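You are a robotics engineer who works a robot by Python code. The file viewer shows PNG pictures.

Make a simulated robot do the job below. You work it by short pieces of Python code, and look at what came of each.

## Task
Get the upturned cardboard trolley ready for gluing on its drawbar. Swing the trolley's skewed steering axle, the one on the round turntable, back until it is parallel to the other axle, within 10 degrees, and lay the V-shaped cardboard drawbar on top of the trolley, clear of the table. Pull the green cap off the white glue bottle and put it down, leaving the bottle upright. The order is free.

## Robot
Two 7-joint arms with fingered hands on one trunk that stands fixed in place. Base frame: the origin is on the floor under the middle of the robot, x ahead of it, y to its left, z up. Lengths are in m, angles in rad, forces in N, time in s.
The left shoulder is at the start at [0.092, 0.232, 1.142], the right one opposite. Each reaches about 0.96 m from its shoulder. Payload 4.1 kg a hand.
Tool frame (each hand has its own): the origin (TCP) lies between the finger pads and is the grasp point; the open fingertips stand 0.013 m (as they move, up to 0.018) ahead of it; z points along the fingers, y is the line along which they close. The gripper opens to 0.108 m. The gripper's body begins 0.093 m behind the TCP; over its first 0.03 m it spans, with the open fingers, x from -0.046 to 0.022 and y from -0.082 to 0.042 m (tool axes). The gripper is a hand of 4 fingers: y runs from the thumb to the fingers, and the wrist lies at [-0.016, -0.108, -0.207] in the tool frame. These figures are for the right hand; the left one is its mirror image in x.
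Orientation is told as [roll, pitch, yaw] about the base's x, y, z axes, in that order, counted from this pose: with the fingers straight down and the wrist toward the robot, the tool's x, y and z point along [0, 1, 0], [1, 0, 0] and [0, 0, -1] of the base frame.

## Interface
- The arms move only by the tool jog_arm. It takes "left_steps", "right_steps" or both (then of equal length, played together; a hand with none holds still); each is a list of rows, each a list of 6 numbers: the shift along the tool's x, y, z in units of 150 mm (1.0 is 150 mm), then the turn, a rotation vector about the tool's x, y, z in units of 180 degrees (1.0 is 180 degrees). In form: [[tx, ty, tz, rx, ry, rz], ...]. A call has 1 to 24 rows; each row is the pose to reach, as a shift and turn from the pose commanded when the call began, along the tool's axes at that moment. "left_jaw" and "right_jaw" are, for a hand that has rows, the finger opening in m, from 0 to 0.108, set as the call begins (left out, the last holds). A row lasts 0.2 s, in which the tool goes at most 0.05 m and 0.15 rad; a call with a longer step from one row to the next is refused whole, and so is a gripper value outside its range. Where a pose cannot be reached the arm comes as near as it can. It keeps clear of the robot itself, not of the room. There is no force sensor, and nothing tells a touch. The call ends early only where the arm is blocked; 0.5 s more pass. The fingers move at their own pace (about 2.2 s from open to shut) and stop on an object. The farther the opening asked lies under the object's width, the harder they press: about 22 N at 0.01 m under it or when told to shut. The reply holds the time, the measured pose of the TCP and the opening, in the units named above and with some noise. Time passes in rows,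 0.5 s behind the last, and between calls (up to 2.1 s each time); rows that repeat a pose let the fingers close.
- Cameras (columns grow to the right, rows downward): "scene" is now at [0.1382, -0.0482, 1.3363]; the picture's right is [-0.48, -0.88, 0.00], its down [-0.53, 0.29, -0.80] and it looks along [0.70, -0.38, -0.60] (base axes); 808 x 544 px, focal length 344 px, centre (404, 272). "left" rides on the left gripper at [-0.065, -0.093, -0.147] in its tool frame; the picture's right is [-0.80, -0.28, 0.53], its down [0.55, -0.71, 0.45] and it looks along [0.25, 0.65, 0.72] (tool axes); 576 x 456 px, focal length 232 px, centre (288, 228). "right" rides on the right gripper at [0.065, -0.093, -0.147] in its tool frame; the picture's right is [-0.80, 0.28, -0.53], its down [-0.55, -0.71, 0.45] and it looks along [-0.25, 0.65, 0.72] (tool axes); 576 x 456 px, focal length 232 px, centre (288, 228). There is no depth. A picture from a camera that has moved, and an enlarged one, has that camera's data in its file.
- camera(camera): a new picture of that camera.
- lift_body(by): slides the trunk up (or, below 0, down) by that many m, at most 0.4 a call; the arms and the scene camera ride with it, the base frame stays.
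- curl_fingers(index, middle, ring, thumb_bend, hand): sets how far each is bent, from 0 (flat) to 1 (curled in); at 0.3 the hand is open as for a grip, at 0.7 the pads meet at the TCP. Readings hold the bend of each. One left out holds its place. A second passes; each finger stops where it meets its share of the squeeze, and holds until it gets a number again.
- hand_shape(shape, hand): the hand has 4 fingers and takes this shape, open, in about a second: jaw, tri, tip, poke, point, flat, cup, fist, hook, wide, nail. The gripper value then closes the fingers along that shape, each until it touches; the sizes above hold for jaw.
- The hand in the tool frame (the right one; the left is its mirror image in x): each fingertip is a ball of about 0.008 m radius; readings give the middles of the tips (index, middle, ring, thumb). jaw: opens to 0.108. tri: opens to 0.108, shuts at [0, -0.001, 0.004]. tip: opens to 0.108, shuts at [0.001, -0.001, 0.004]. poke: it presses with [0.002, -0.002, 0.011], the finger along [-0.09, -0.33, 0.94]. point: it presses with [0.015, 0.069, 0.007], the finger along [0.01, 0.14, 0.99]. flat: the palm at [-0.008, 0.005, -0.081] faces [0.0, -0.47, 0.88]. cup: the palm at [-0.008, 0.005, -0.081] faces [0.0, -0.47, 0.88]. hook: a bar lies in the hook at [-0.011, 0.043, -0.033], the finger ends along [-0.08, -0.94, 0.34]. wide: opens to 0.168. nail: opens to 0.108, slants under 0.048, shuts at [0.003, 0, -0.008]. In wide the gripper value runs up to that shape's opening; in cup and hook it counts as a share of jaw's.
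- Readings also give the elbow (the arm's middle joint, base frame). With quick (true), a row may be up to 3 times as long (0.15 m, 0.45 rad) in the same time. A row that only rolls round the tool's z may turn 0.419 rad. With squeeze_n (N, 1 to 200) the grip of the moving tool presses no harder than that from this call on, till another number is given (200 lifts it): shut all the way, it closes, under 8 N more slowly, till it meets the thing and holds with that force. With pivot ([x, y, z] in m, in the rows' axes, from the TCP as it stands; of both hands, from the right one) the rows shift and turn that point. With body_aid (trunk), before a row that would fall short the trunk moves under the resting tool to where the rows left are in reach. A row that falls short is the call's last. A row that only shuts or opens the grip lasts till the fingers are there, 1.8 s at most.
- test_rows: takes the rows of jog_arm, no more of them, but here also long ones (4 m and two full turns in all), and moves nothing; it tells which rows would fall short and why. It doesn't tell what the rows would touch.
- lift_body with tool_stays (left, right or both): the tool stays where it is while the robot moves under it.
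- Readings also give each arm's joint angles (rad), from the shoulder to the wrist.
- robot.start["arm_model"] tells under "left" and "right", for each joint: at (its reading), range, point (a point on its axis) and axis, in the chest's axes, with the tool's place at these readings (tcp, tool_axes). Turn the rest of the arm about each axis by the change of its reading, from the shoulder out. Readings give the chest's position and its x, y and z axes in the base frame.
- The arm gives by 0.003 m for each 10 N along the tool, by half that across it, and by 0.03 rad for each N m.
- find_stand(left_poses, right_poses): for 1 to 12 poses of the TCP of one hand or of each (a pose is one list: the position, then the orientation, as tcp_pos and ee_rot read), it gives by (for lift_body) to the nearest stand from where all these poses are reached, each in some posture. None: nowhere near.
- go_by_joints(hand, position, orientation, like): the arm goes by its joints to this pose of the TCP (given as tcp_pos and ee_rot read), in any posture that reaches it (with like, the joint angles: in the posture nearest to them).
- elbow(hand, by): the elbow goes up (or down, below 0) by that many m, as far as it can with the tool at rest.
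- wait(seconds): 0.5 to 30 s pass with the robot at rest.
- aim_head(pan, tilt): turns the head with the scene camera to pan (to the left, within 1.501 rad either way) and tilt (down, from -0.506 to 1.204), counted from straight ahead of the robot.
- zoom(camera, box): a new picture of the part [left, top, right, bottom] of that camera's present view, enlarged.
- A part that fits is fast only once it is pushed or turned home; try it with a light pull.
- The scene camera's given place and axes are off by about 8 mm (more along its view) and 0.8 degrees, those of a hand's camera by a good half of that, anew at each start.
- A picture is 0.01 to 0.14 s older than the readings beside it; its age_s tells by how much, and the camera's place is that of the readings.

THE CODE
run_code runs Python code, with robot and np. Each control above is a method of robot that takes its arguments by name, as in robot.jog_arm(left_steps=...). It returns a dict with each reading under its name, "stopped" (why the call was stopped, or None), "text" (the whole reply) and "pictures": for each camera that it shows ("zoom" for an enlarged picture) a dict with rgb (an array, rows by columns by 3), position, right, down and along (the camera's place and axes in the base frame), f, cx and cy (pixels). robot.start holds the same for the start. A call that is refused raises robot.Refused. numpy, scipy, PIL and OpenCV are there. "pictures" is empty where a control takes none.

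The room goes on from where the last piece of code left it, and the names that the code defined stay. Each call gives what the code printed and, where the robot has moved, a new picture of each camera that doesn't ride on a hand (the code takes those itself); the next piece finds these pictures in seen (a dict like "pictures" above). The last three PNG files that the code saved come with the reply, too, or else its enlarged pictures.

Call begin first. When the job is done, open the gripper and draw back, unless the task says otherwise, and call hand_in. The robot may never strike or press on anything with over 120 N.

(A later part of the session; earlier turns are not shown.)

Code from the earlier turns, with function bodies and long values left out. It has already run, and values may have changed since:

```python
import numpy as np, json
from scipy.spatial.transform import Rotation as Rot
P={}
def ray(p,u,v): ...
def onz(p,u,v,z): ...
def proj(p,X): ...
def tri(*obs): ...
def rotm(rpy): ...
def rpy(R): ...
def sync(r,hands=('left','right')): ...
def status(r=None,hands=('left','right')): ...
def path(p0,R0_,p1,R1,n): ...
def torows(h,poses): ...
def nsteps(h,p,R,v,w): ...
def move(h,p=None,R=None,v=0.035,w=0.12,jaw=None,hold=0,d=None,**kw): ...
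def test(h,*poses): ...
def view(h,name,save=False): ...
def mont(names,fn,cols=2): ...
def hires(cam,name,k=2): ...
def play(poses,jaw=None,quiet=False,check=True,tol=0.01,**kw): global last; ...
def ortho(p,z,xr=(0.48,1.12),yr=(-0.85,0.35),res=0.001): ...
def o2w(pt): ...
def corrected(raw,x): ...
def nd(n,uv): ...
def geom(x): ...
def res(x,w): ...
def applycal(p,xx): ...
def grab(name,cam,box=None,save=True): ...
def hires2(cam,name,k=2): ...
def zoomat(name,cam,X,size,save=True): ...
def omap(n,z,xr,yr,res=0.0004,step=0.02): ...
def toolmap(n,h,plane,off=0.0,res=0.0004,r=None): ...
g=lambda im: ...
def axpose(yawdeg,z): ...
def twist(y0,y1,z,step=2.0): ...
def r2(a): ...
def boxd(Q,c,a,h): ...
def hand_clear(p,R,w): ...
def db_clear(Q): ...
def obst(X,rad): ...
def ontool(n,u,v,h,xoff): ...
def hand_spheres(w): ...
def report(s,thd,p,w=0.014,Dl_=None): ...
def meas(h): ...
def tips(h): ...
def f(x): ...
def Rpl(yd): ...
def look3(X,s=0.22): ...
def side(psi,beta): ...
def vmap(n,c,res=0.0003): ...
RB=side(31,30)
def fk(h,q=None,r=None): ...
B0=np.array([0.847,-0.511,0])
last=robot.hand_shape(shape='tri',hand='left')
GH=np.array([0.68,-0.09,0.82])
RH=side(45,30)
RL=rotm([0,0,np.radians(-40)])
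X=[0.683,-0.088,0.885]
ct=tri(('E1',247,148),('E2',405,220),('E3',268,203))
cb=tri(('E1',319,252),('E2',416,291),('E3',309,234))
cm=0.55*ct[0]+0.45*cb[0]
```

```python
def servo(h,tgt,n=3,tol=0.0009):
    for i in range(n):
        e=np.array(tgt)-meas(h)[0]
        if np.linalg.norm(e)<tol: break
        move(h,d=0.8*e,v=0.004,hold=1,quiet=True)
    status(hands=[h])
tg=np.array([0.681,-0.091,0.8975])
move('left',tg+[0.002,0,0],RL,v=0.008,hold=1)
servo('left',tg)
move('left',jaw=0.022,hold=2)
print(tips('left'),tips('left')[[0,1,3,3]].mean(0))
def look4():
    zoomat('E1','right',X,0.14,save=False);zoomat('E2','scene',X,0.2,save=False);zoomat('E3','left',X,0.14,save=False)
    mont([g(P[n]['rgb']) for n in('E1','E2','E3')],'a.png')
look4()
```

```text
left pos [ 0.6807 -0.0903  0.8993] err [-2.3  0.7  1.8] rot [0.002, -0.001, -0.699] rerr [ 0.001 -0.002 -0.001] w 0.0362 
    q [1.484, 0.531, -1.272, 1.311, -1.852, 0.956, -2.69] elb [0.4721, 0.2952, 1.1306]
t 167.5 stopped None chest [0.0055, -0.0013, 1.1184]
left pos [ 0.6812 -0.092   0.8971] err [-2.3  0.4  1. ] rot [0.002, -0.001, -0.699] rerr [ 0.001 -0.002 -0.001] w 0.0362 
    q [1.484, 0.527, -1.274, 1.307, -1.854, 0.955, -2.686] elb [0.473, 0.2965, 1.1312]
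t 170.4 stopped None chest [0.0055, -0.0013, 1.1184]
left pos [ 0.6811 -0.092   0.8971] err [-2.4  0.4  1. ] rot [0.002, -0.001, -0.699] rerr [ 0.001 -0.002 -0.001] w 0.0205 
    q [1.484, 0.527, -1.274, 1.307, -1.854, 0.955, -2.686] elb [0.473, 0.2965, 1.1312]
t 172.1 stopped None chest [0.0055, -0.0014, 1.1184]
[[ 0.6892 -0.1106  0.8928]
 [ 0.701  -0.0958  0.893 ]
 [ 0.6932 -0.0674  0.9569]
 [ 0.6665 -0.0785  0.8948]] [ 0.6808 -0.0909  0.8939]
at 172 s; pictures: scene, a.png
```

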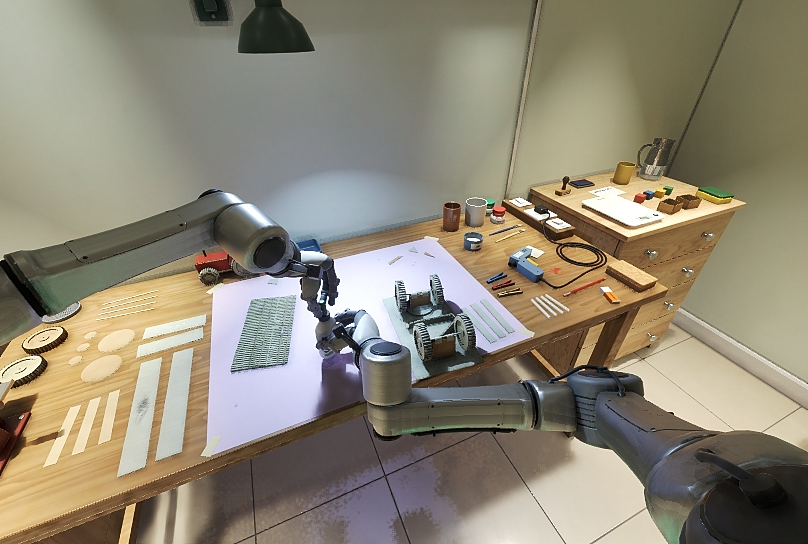

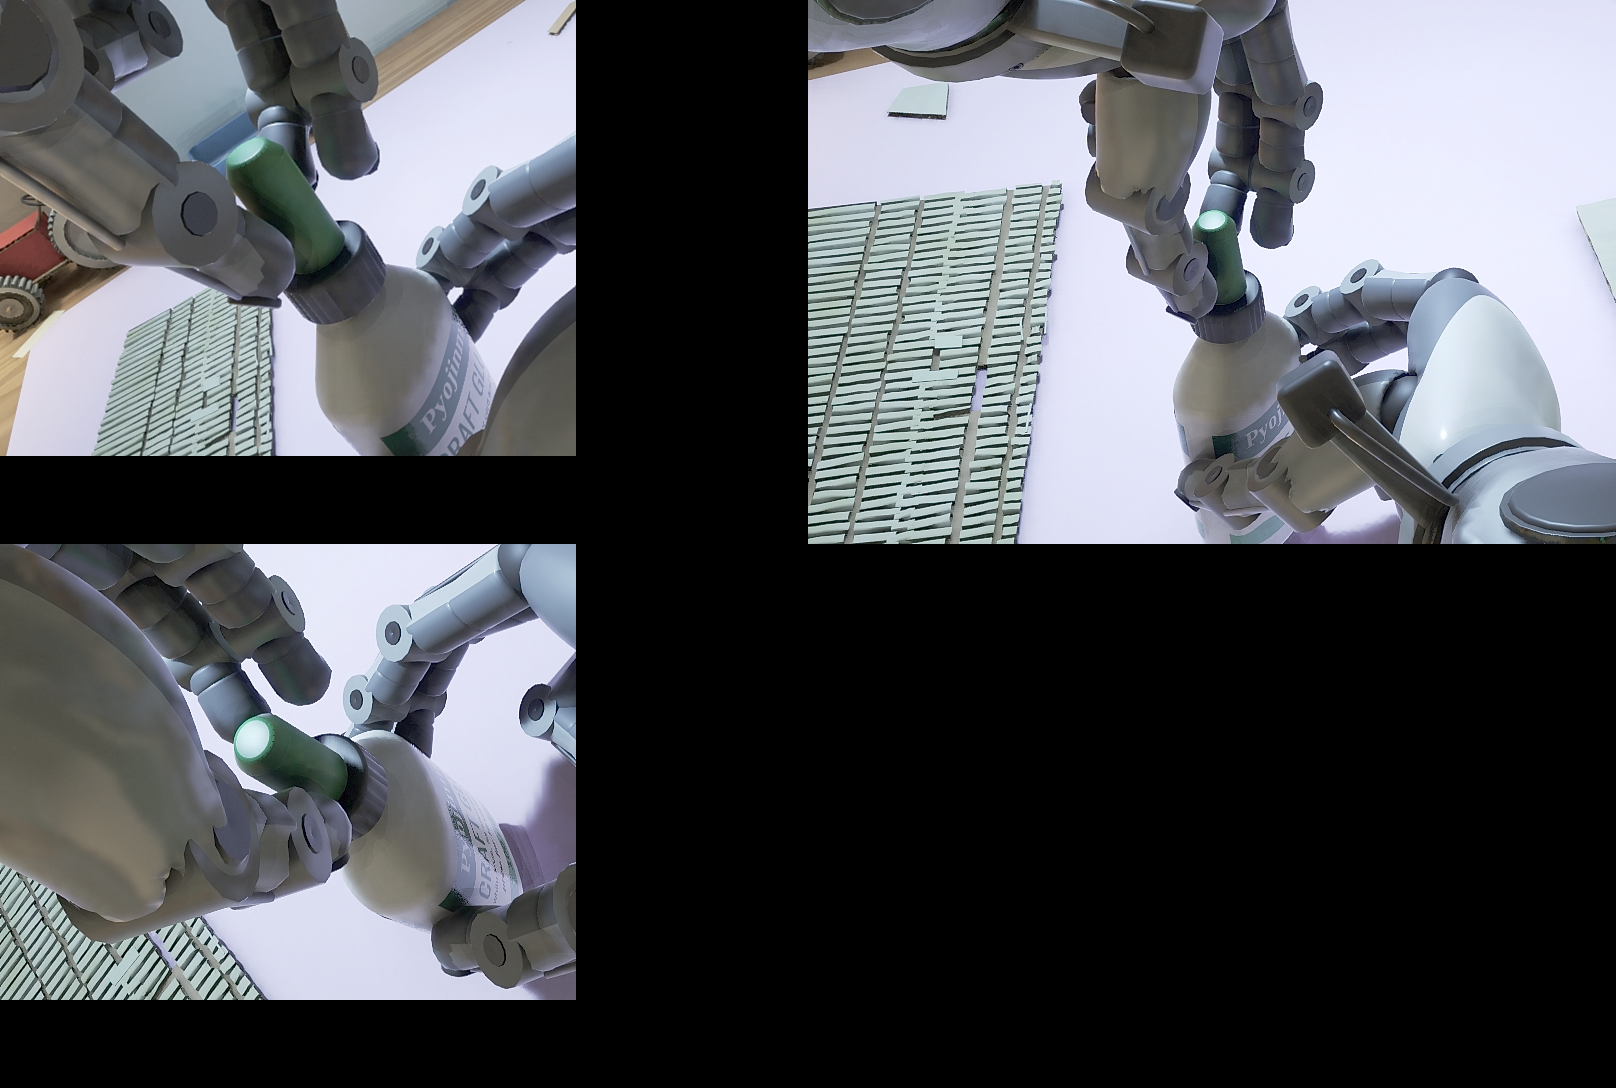

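```python
move('left',jaw=0.0,hold=5,squeeze_n=20)
print(last['left_fingertips'],last['left_bend'],last['right_fingertips']);status()
look4()
```

```text
left pos [ 0.6811 -0.092   0.8972] err [-2.4  0.4  1.1] rot [0.002, -0.002, -0.699] rerr [ 0.    -0.003 -0.001] w 0.0063 
    q [1.484, 0.527, -1.274, 1.309, -1.855, 0.955, -2.684] elb [0.473, 0.2965, 1.1312]
t 174.4 stopped None chest [0.0055, -0.0014, 1.1184]
[[-0.0097, 0.008, 0.004], [0.0102, 0.0086, 0.0035], [0.0273, -0.0057, -0.0696], [-0.0001, -0.0154, 0.0022]] [0.7, 0.69, 1.0, 0.65] [[0.0098, 0.0303, 0.0035], [-0.0079, 0.0316, 0.0043], [-0.0273, -0.0055, -0.0708], [-0.0022, -0.0314, 0.0026]]
left pos [ 0.6811 -0.092   0.8972] err [-2.4  0.4  1.1] rot [0.002, -0.002, -0.699] rerr [ 0.    -0.003 -0.001] w 0.0063 
    q [1.484, 0.527, -1.274, 1.309, -1.855, 0.955, -2.684] elb [0.473, 0.2965, 1.1312]
right pos [ 0.6786 -0.0914  0.819 ] err [-1.4 -1.4 -1. ] rot [1.047, 0.004, -0.79] rerr [ 0.003  0.003 -0.005] w 0.0425 
    q [0.59, 0.675, -1.059, 1.934, -0.288, -1.175, 2.618] elb [0.2972, -0.4333, 0.873]
t 174.4 stopped None chest [0.0055, -0.0014, 1.1184]
at 174 s; pictures: scene, a.png
```

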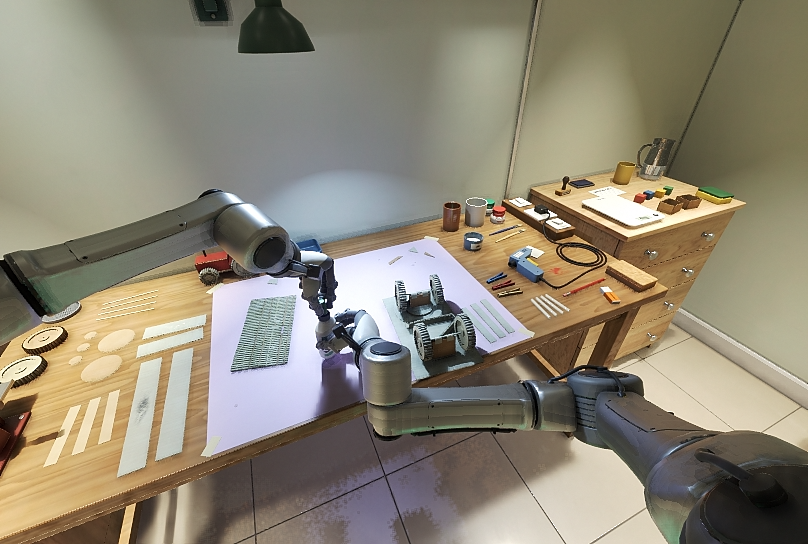

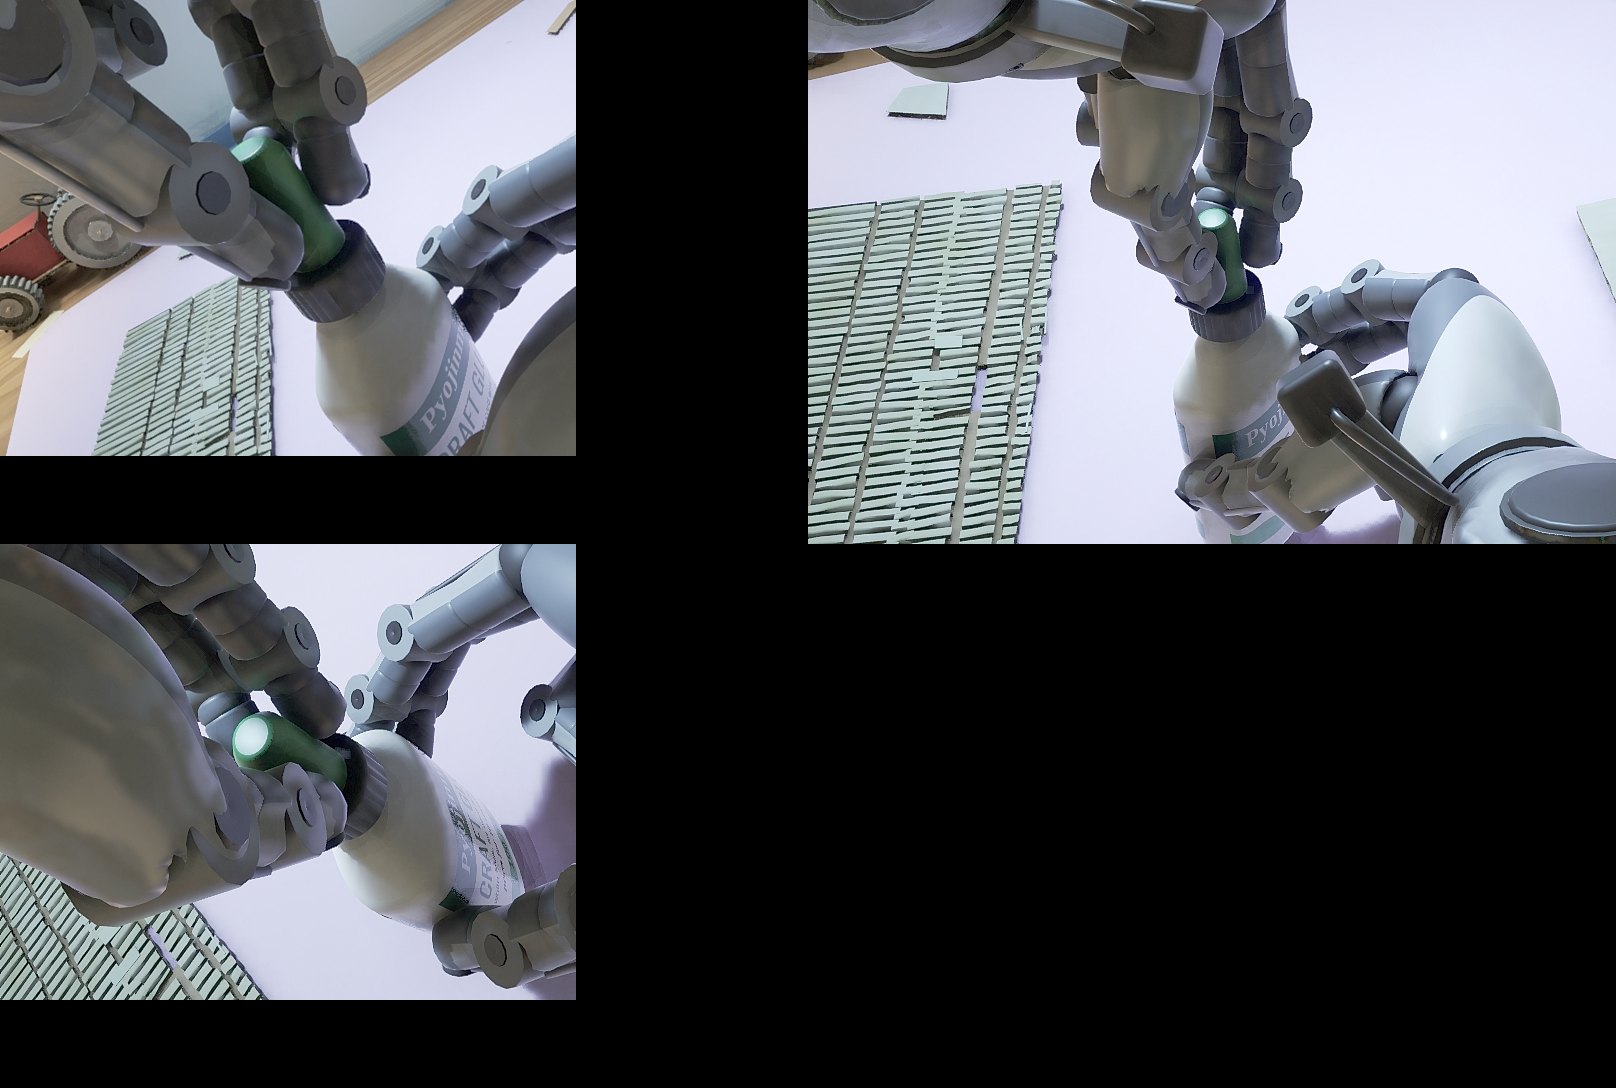

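```python
axb=np.array([0.028,-0.031,1]);axb/=np.linalg.norm(axb)
capoff=meas('left')[0][2]-0.877
move('left',d=0.012*axb,v=0.002,hold=1,tol=0.02)
print(last['left_fingertips'],last['right_fingertips']);status()
look4()
```

```text
left pos [ 0.6808 -0.0933  0.9094] err [-3.  -0.6  1.4] rot [0.002, -0.001, -0.699] rerr [ 0.001 -0.002 -0.001] w 0.0056 
    q [1.497, 0.531, -1.265, 1.307, -1.84, 0.969, -2.691] elb [0.4672, 0.2964, 1.1378]
t 176.3 stopped None chest [0.0055, -0.0014, 1.1184]
[[-0.0094, 0.0095, 0.0036], [0.0099, 0.008, 0.0048], [0.0272, -0.005, -0.0711], [0.0002, -0.014, 0.0026]] [[0.0098, 0.0303, 0.0035], [-0.0089, 0.0307, 0.0041], [-0.0273, -0.0055, -0.0708], [-0.0022, -0.0314, 0.0026]]
left pos [ 0.6808 -0.0933  0.9094] err [-3.  -0.6  1.4] rot [0.002, -0.001, -0.699] rerr [ 0.001 -0.002 -0.001] w 0.0056 
    q [1.497, 0.531, -1.265, 1.307, -1.84, 0.969, -2.691] elb [0.4672, 0.2964, 1.1378]
right pos [ 0.6786 -0.0913  0.8189] err [-1.4 -1.3 -1.1] rot [1.046, 0.004, -0.786] rerr [ 0.002  0.004 -0.001] w 0.0425 
    q [0.59, 0.675, -1.061, 1.934, -0.288, -1.175, 2.618] elb [0.2972, -0.4333, 0.873]
t 176.3 stopped None chest [0.0055, -0.0014, 1.1184]
at 176 s; pictures: scene, a.png
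```

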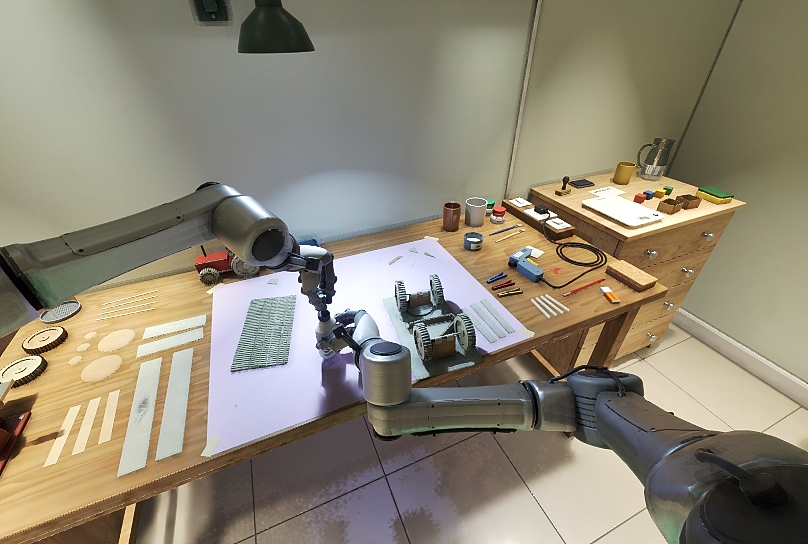

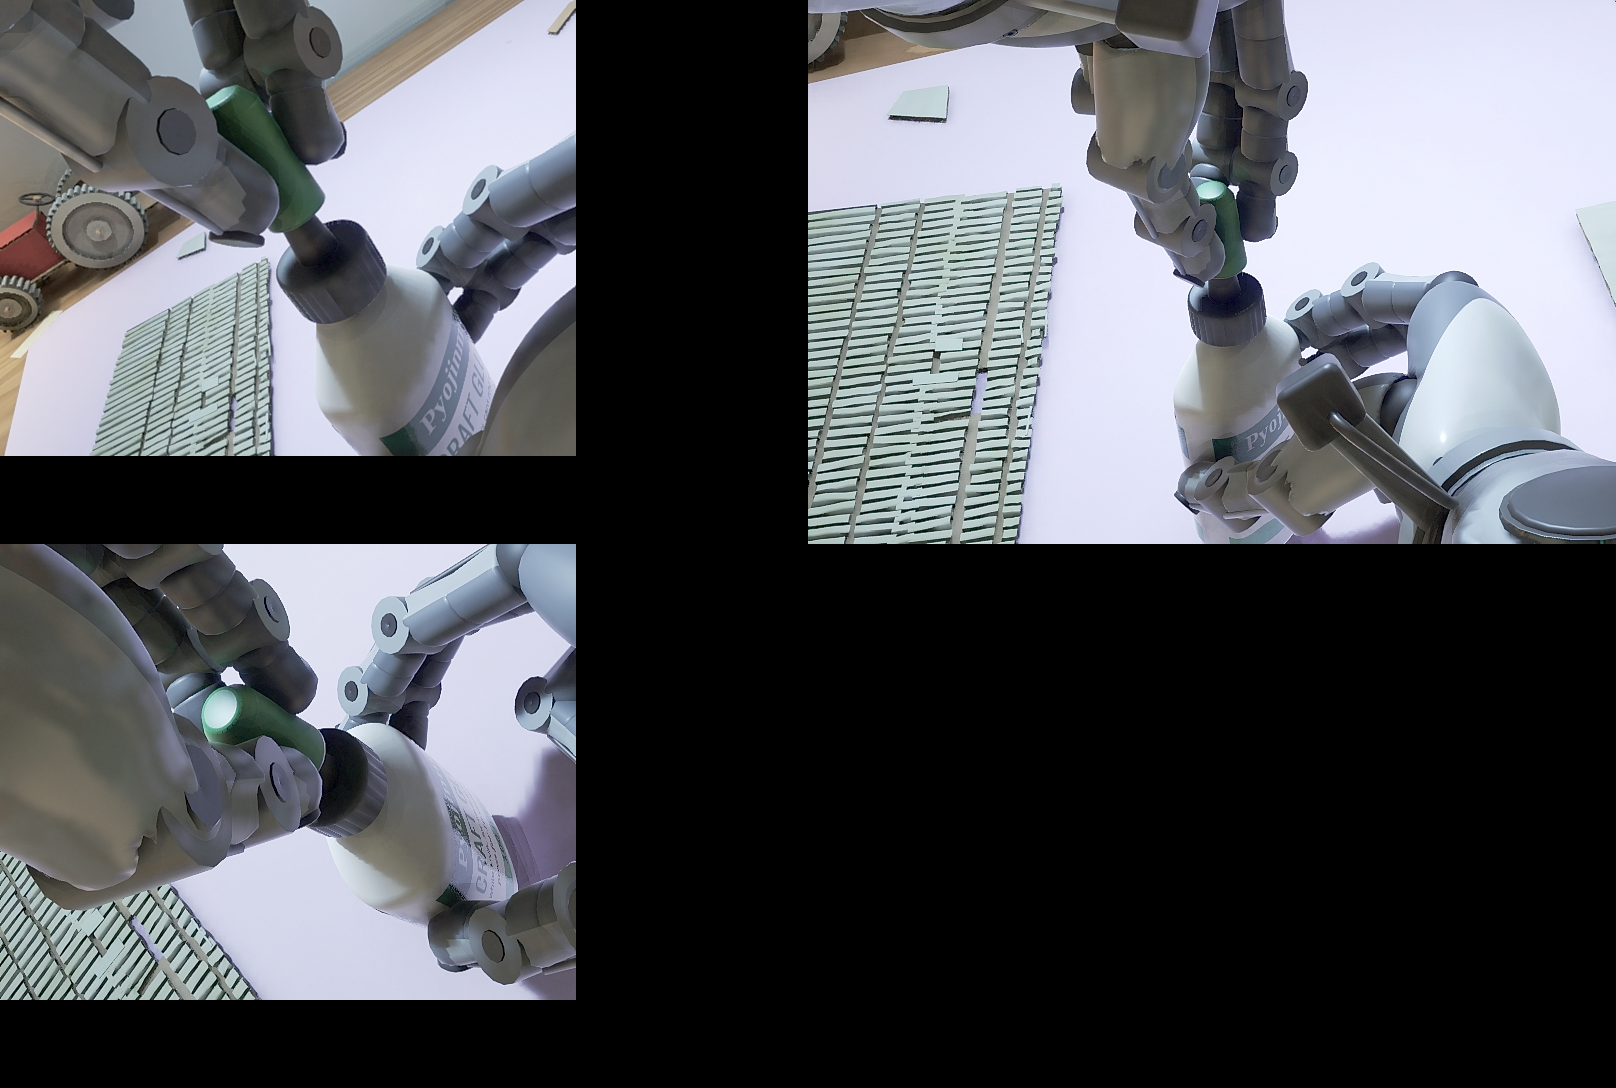

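```python
move('left',d=0.04*axb,v=0.005,hold=1)
print(last['left_fingertips'])
X=[0.682,-0.092,0.92]
look4()
```

```text
left pos [ 0.6814 -0.0935  0.9479] err [-3.5  0.5 -0.1] rot [0.002, -0.001, -0.699] rerr [ 0.001 -0.002 -0.001] w 0.006 
    q [1.546, 0.543, -1.241, 1.3, -1.792, 1.014, -2.71] elb [0.4664, 0.294, 1.1622]
t 178.6 stopped None chest [0.0056, -0.0013, 1.1184]
[[-0.0102, 0.0076, 0.0044], [0.012, 0.0065, 0.0029], [0.0272, -0.005, -0.0711], [0.0002, -0.014, 0.0026]]
at 179 s; pictures: scene, a.png
```

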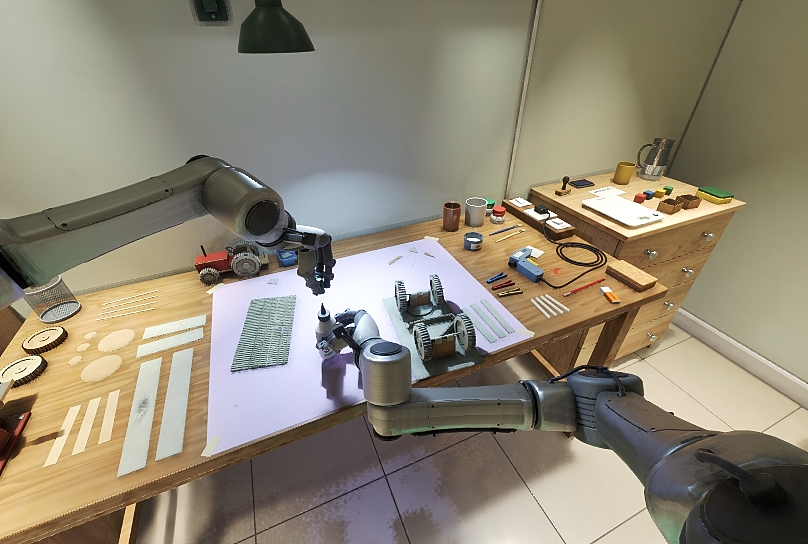

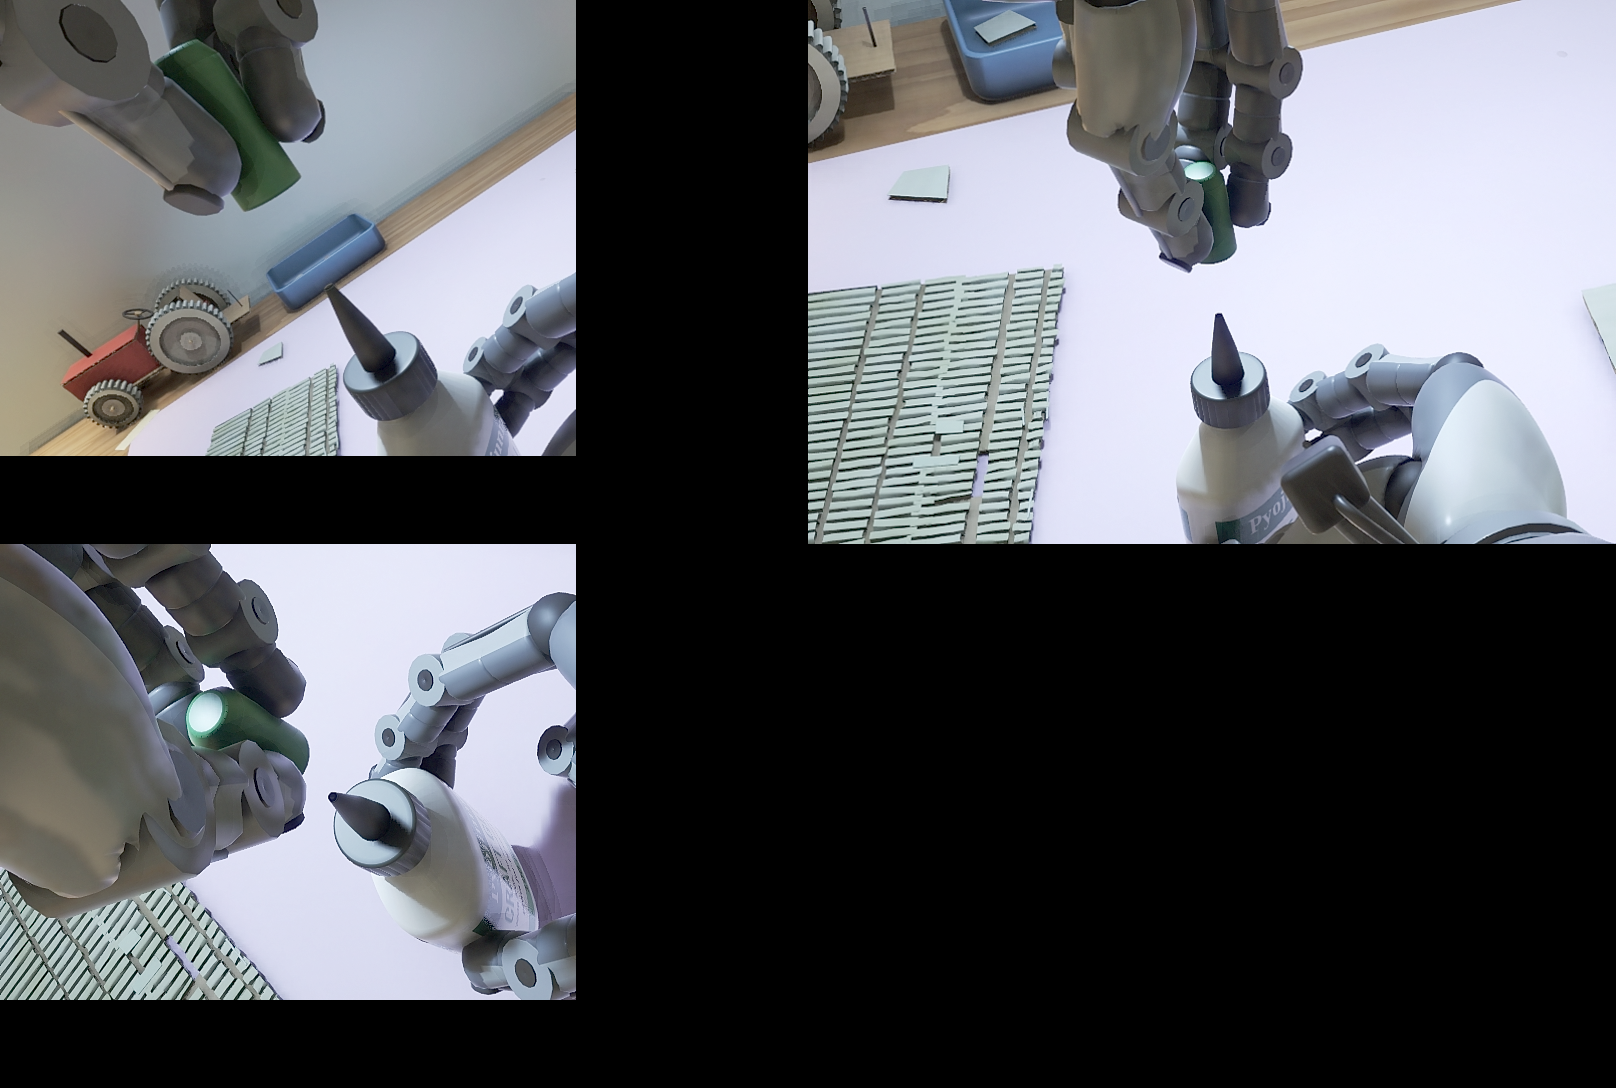

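```python
c1=tri(('E1',175,53),('E2',390,171),('E3',205,170));c2=tri(('E1',273,193),('E2',409,253))
p,R=meas('left');print(c1,c2,R.T@(c1[0]-p),R.T@(c2[0]-p))
move('left',[0.68,0.04,1.0],RL,v=0.025,jaw=0.0,squeeze_n=8)
print(last['left_fingertips'])
move('right',[0.68,-0.09,0.97],RH,v=0.025)
move('right',[0.82,-0.51,0.97],RB,v=0.028)
print(last['left_fingertips'],last['right_fingertips'])
move('left',[0.72,-0.10,0.85],RL,v=0.025)
move('left',[0.72,-0.10,0.785],RL,v=0.012,hold=1)
print(last['left_fingertips'])
X=[0.72,-0.10,0.78]
zoomat('E2','scene',X,0.15,save=False);zoomat('E3','left',X,0.12,save=False)
mont([g(P[n]['rgb']) for n in('E2','E3')],'a.png')
```

```text
(array([ 0.6816, -0.094 ,  0.96  ]), array([0.0006, 0.0017, 0.0012])) (array([ 0.6817, -0.0939,  0.9287]), array([0., 0.])) [-0.0002  0.0005 -0.0121] [-0.0002  0.0005  0.0192]
left pos [0.6768 0.0418 1.0007] err [-3.2  1.8  0.7] rot [-0.001, -0.001, -0.701] rerr [-0.001 -0.    -0.003] w 0.0063 
    q [1.497, 0.864, -1.166, 1.487, -1.649, 1.061, -2.869] elb [0.4303, 0.4085, 1.181]
t 180.4 stopped None chest [0.005, -0.0004, 1.1185]
[[-0.0094, 0.0091, 0.0036], [0.0103, 0.0067, 0.0025], [0.0272, -0.005, -0.0711], [-0.0004, -0.0145, 0.0025]]
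right pos [ 0.6819 -0.0927  0.9713] err [ 1.9 -2.7  1.3] rot [1.042, 0.001, -0.789] rerr [-0.003  0.004 -0.004] w 0.0424 
    q [0.798, 0.738, -0.93, 2.173, 0.021, -1.447, 2.478] elb [0.3532, -0.4392, 0.9412]
t 182.1 stopped None chest [0.0051, 0.0001, 1.1182]
right pos [ 0.8198 -0.5125  0.9686] err [-0.2 -2.5 -1.4] rot [1.047, 0.004, -1.032] rerr [ 0.003  0.002 -0.002] w 0.0423 
    q [0.681, 1.192, -0.689, 1.506, 0.426, -0.639, 2.271] elb [0.2633, -0.5652, 1.0345]
t 186.6 stopped None chest [0.0056, -0.0009, 1.1175]
[[-0.0083, 0.0094, 0.0041], [0.0097, 0.0066, 0.0041], [0.0272, -0.005, -0.0711], [0.0, -0.0155, 0.0038]] [[0.0089, 0.0306, 0.0049], [-0.0089, 0.0307, 0.0041], [-0.0273, -0.0055, -0.0708], [-0.0022, -0.0314, 0.0026]]
left pos [ 0.719  -0.1006  0.8509] err [-1.  -0.6  0.9] rot [0.001, 0.0, -0.699] rerr [ 0.001 -0.001 -0.001] w 0.0062 
    q [1.426, 0.433, -1.278, 1.101, -1.836, 0.878, -2.831] elb [0.4728, 0.2675, 1.0961]
t 189.6 stopped None chest [0.0052, -0.003, 1.1169]
left pos [ 0.7174 -0.1015  0.7871] err [-2.6 -1.5  2.1] rot [0.001, 0.0, -0.699] rerr [ 0.001 -0.001 -0.001] w 0.0063 
    q [1.351, 0.387, -1.314, 1.047, -1.881, 0.791, -2.843] elb [0.4676, 0.2623, 1.0594]
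t 191.7 stopped None chest [0.0052, -0.0032, 1.1169]
[[-0.0101, 0.0096, 0.0041], [0.0095, 0.0076, 0.0038], [0.0272, -0.005, -0.0711], [0.0012, -0.0145, 0.0026]]
at 192 s; pictures: scene, a.png
```

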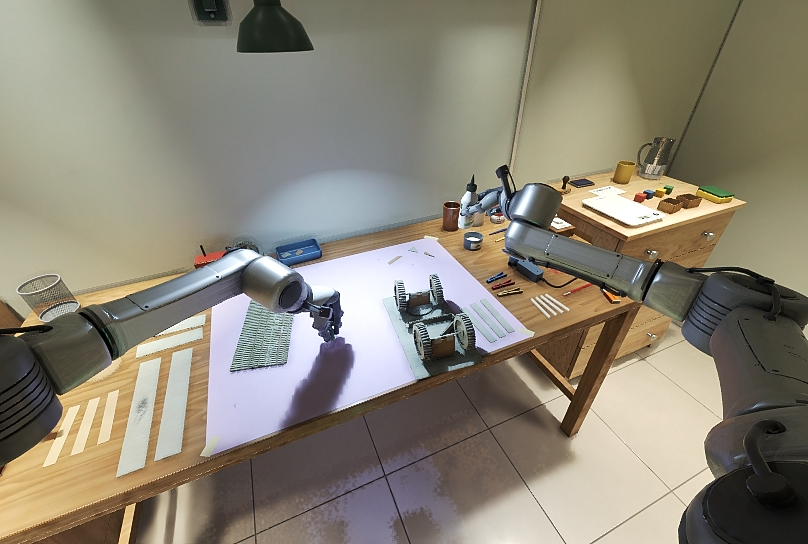

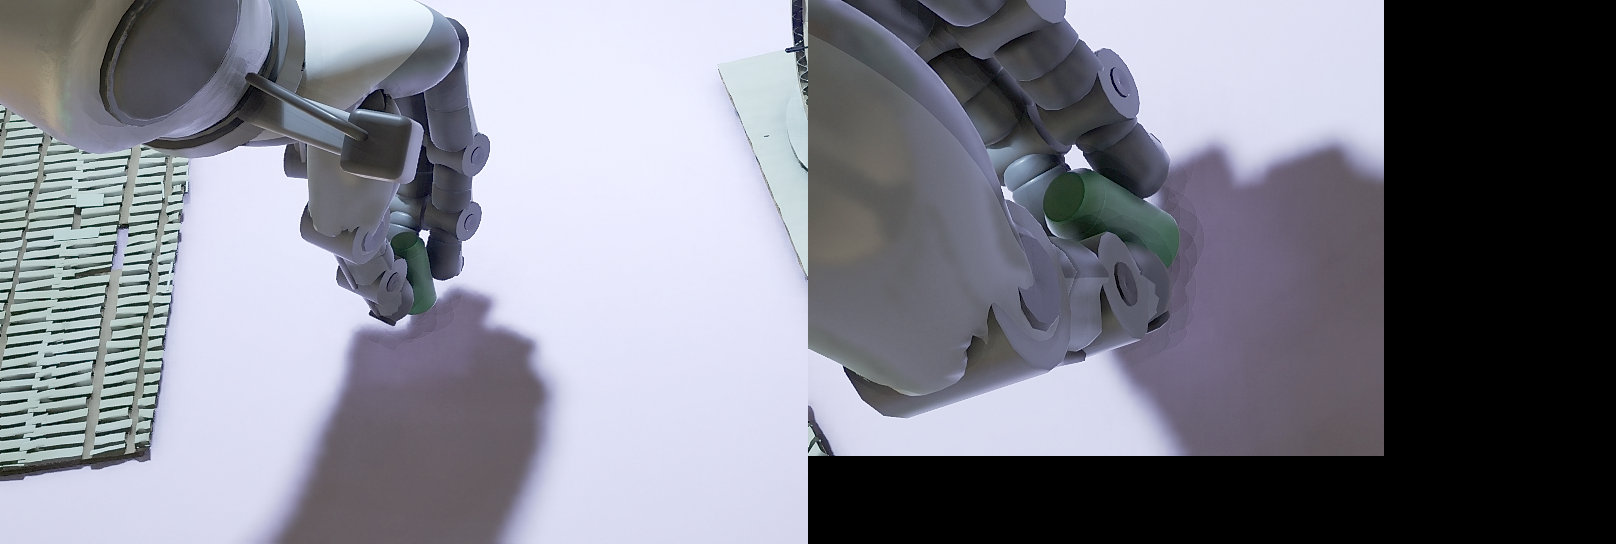

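```python
move('left',[0.72,-0.10,0.774],RL,v=0.004,hold=1)
for z in (0.772,0.770,0.7685,0.767):
    move('left',[0.72,-0.10,z],RL,v=0.002,hold=1,quiet=True)
    m=meas('left')[0];print(z,m,last['left_fingertips'][0],last['left_fingertips'][3])
    if m[2]-z>0.003: break
zoomat('E2','scene',X,0.15,save=False);zoomat('E3','left',X,0.12,save=False)
mont([g(P[n]['rgb']) for n in('E2','E3')],'a.png')
```

```text
left pos [ 0.7184 -0.101   0.7759] err [-1.6 -1.   1.9] rot [0.001, 0.0, -0.699] rerr [ 0.001 -0.001 -0.001] w 0.0056 
    q [1.337, 0.375, -1.319, 1.028, -1.885, 0.775, -2.852] elb [0.4691, 0.2571, 1.059]
t 193.0 stopped None chest [0.0052, -0.0032, 1.1169]
0.772 [ 0.7192 -0.1007  0.7734] [-0.0101, 0.0096, 0.0041] [0.0001, -0.0153, 0.0033]
0.77 [ 0.7176 -0.1006  0.7712] [-0.0096, 0.0088, 0.0051] [0.0001, -0.0153, 0.0033]
0.7685 [ 0.7182 -0.0999  0.7697] [-0.0096, 0.0088, 0.0051] [0.0001, -0.0153, 0.0033]
0.767 [ 0.7184 -0.0999  0.7685] [-0.0092, 0.0084, 0.0032] [-0.0003, -0.0157, 0.0033]
at 197 s; pictures: scene, a.png
```

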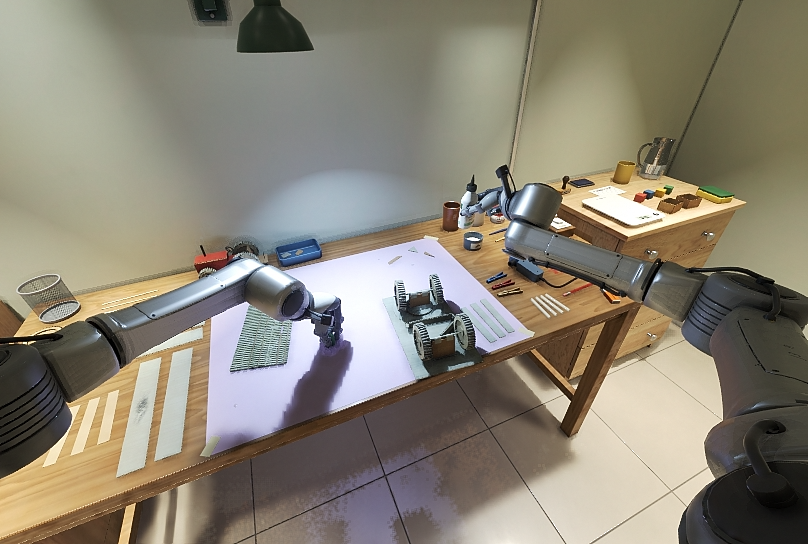

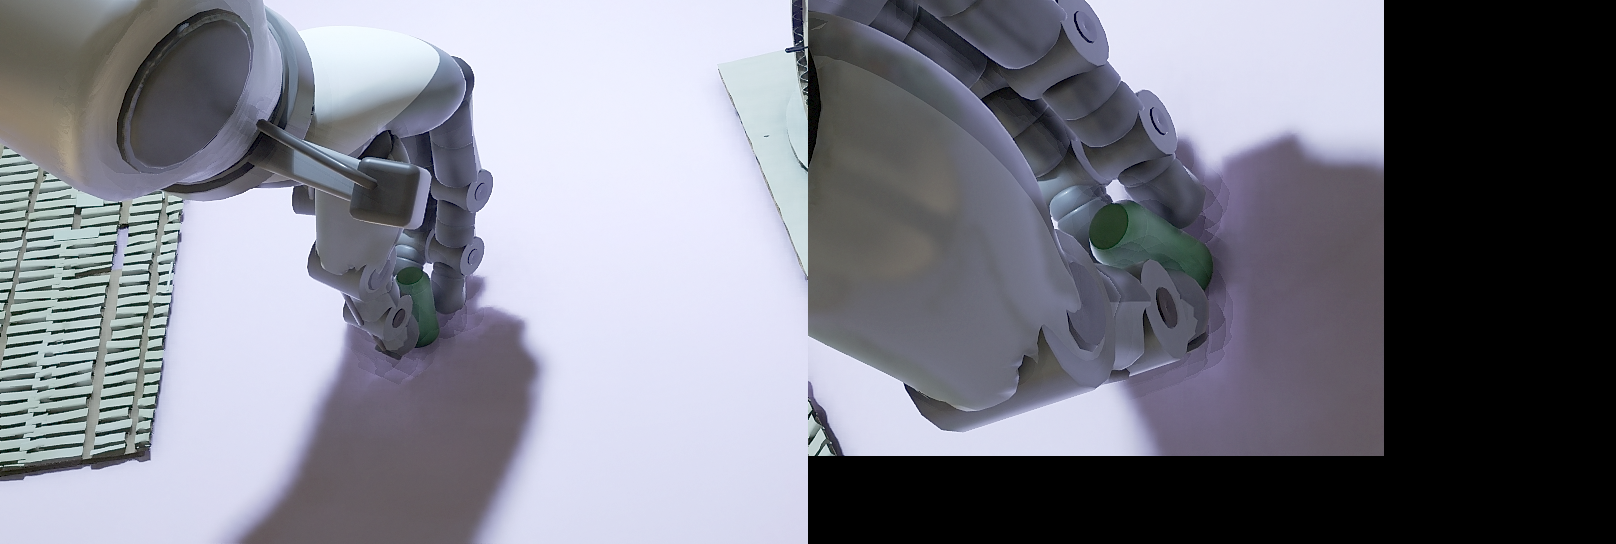

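```python
for z in (0.7658,):
    move('left',[0.72,-0.10,z],RL,v=0.002,hold=1,quiet=True)
    m=meas('left')[0];print(z,m,last['left_fingertips'])
move('left',jaw=0.03,hold=3)
print(last['left_fingertips'])
zoomat('E2','scene',X,0.15,save=False);zoomat('E3','left',X,0.12,save=False)
mont([g(P[n]['rgb']) for n in('E2','E3')],'a.png')
```

```text
0.7658 [ 0.7187 -0.0994  0.7676] [[-0.0092, 0.0084, 0.0032], [0.0096, 0.0067, 0.0031], [0.0272, -0.005, -0.0711], [-0.0003, -0.0157, 0.0033]]
left pos [ 0.7188 -0.0991  0.7667] err [-1.2  0.9  0.9] rot [0.001, 0.0, -0.699] rerr [ 0.001 -0.001 -0.001] w 0.0312 
    q [1.326, 0.372, -1.325, 1.019, -1.888, 0.763, -2.857] elb [0.4667, 0.2561, 1.0538]
t 199.8 stopped None chest [0.0052, -0.0032, 1.1169]
[[-0.009, 0.0238, 0.0033], [0.0103, 0.0227, 0.0046], [0.0273, -0.0076, -0.0592], [0.0004, -0.0237, 0.0035]]
at 200 s; pictures: scene, a.png
```

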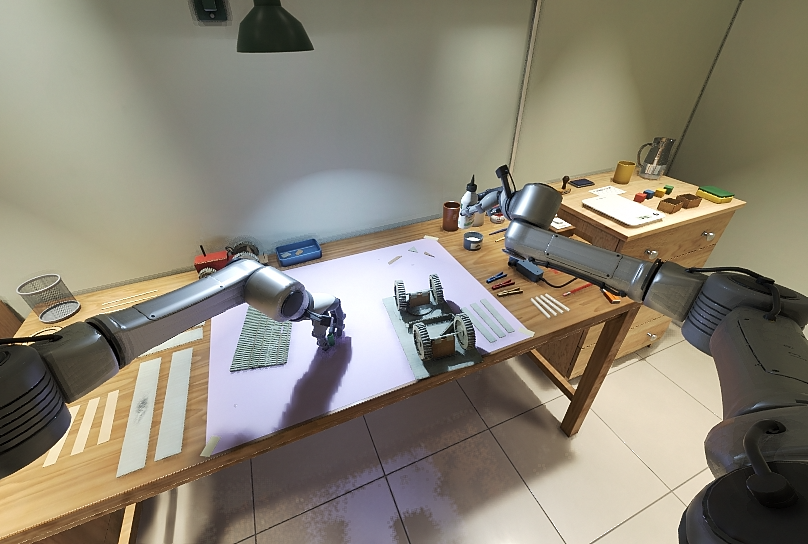

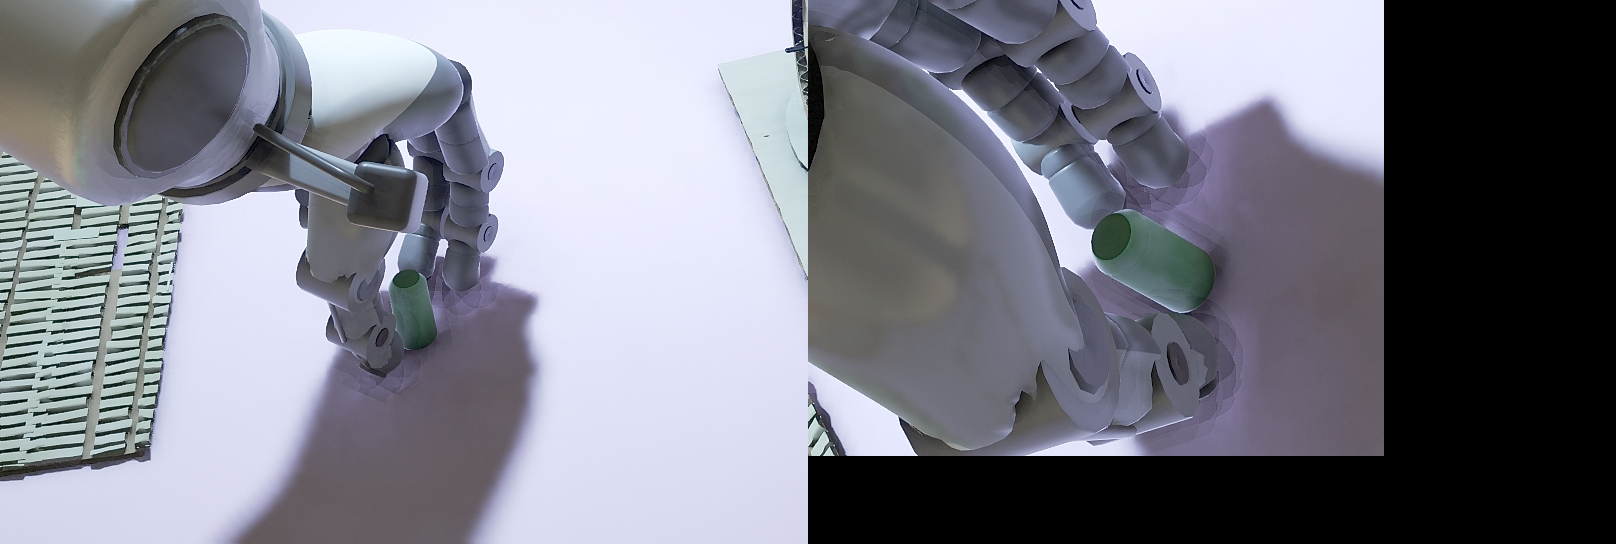

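```python
move('left',[0.72,-0.10,0.83],RL,v=0.01)
move('left',[0.66,0.0,0.98],rotm([0,0,-0.55]),v=0.03)
ax_l=RH.T@axb; a=RB@ax_l; corr=np.cross(a,[0,0,1]); print('tilt',a,np.degrees(np.linalg.norm(corr)))
RB2=Rot.from_rotvec(corr*0.8).as_matrix()@RB
move('right',[0.845,-0.511,0.88],RB2,v=0.02)
move('right',[0.8455,-0.5115,0.815],RB2,v=0.012,hold=1)
zoomat('E1','right',B0+[0,0,0.83],0.2,save=False);zoomat('E2','scene',B0+[0,0,0.82],0.25,save=False)
mont([g(vmap('E1',B0)),g(vmap('E2',B0)),g(P['E2']['rgb'])],'a.png',cols=3)
```

```text
left pos [ 0.7178 -0.1008  0.8311] err [-2.2 -0.8  1.1] rot [0.001, 0.0, -0.699] rerr [ 0.001 -0.001 -0.001] w 0.0312 
    q [1.408, 0.424, -1.299, 1.093, -1.845, 0.846, -2.829] elb [0.4699, 0.2669, 1.0859]
t 201.7 stopped None chest [0.0052, -0.0031, 1.1169]
left pos [0.656  0.0015 0.9825] err [-4.   1.5  2.5] rot [-0.001, -0.001, -0.555] rerr [-0.001 -0.    -0.005] w 0.0312 
    q [1.559, 0.799, -1.239, 1.567, -1.799, 1.08, -2.522] elb [0.4404, 0.3804, 1.1909]
t 203.6 stopped None chest [0.0047, -0.0032, 1.1173]
tilt [ 0.0197 -0.0368  0.9991] 2.3913423565846097
right pos [ 0.8459 -0.5111  0.8799] err [ 0.9 -0.1 -0.1] rot [1.048, -0.027, -1.03] rerr [ 0.007  0.001 -0.   ] w 0.0425 
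    q [0.63, 0.997, -0.663, 1.276, 0.223, -0.492, 2.272] elb [0.2836, -0.5265, 0.9712]
t 205.1 stopped None chest [0.0055, -0.0022, 1.1189]
right pos [ 0.8431 -0.5131  0.8141] err [-2.4 -1.6 -0.9] rot [1.047, -0.029, -1.031] rerr [ 0.004  0.001 -0.001] w 0.0425 
    q [0.578, 0.876, -0.609, 1.129, 0.089, -0.386, 2.286] elb [0.2826, -0.5001, 0.9267]
t 207.0 stopped None chest [0.0058, -0.0021, 1.1193]
at 207 s; pictures: scene
```

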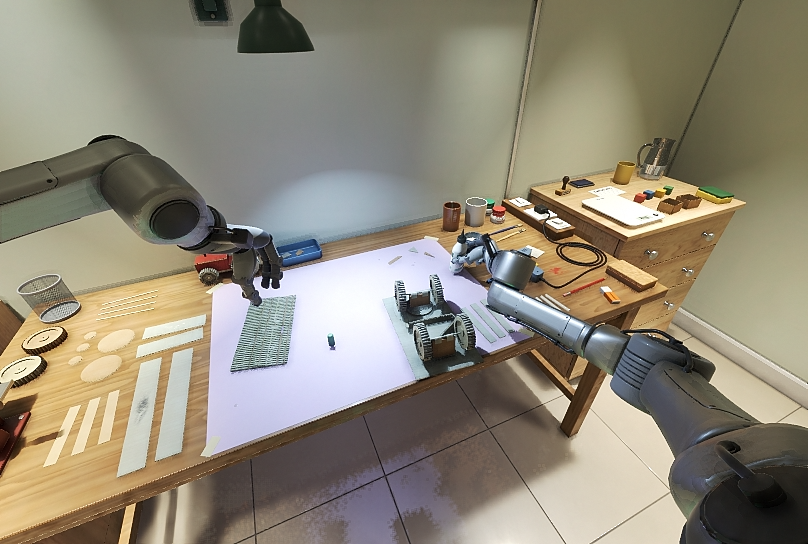

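View /workdir/runs/start0/a.png

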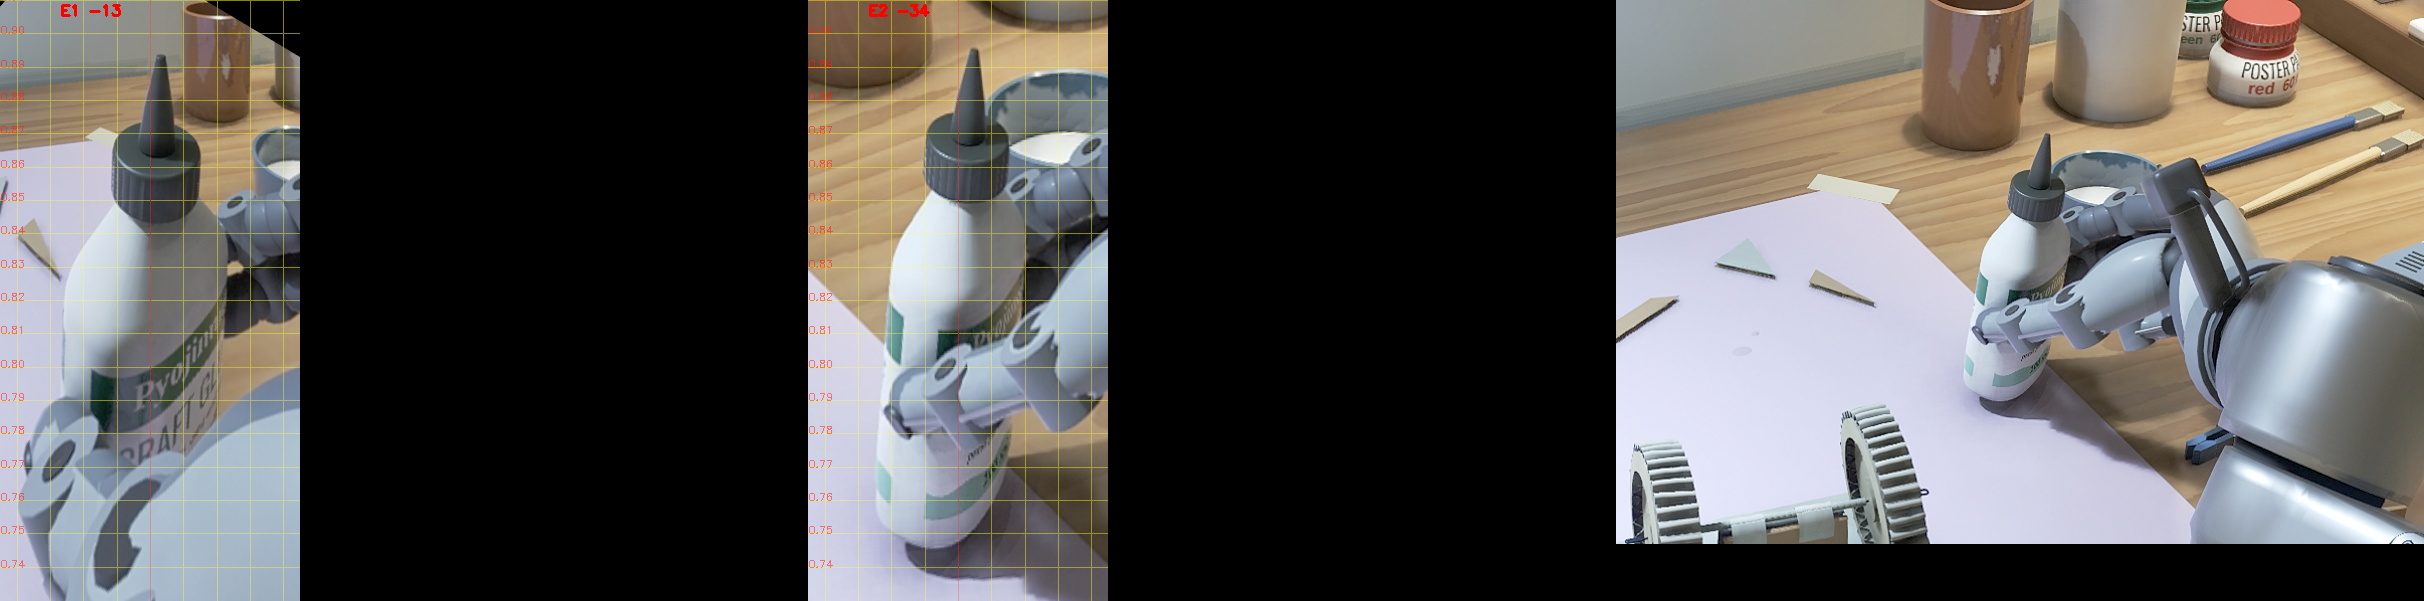

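```python
pts,axs=fk('right');print(pts[3:],axs[5],pts[5]-0.095*axs[5])
mont([g(vmap('E1',B0)),g(vmap('E2',B0)),g(P['E2']['rgb'])],'b.png',cols=3)
```

```text
[[ 0.2859 -0.5009  0.9286]
 [ 0.39   -0.5125  0.894 ]
 [ 0.6235 -0.5128  0.9052]
 [ 0.6734 -0.5222  0.8843]
 [ 0.8412 -0.5119  0.8193]] [ 0.2395 -0.5301  0.8134] [ 0.6007 -0.4624  0.8279]
at 207 s; pictures: none, as the robot has not moved
```

```python
tl=np.array([-0.045,-0.05,1]);tl/=np.linalg.norm(tl)
RB3=Rot.from_rotvec(np.cross(tl,[0,0,1])).as_matrix()@RB2
move('right',[0.847,-0.5105,0.816],RB3,v=0.01,w=0.02,hold=2)
zoomat('E1','right',B0+[0,0,0.83],0.2,save=False);zoomat('E2','scene',B0+[0,0,0.82],0.25,save=False);zoomat('E3','left',B0+[0,0,0.82],0.25,save=False)
mont([g(vmap(n,B0)) for n in('E1','E2','E3')],'a.png',cols=3)
pts,axs=fk('right');print(pts[5]-0.095*axs[5])
```

```text
right pos [ 0.8456 -0.5107  0.8147] err [-1.4 -0.2 -1.3] rot [0.982, -0.053, -1.028] rerr [ 0.    -0.001 -0.001] w 0.0425 
    q [0.609, 0.901, -0.665, 1.145, 0.124, -0.44, 2.25] elb [0.2895, -0.5037, 0.9391]
t 208.7 stopped None chest [0.0058, -0.0021, 1.1193]
[ 0.6044 -0.458   0.8377]
at 209 s; pictures: scene, a.png
```

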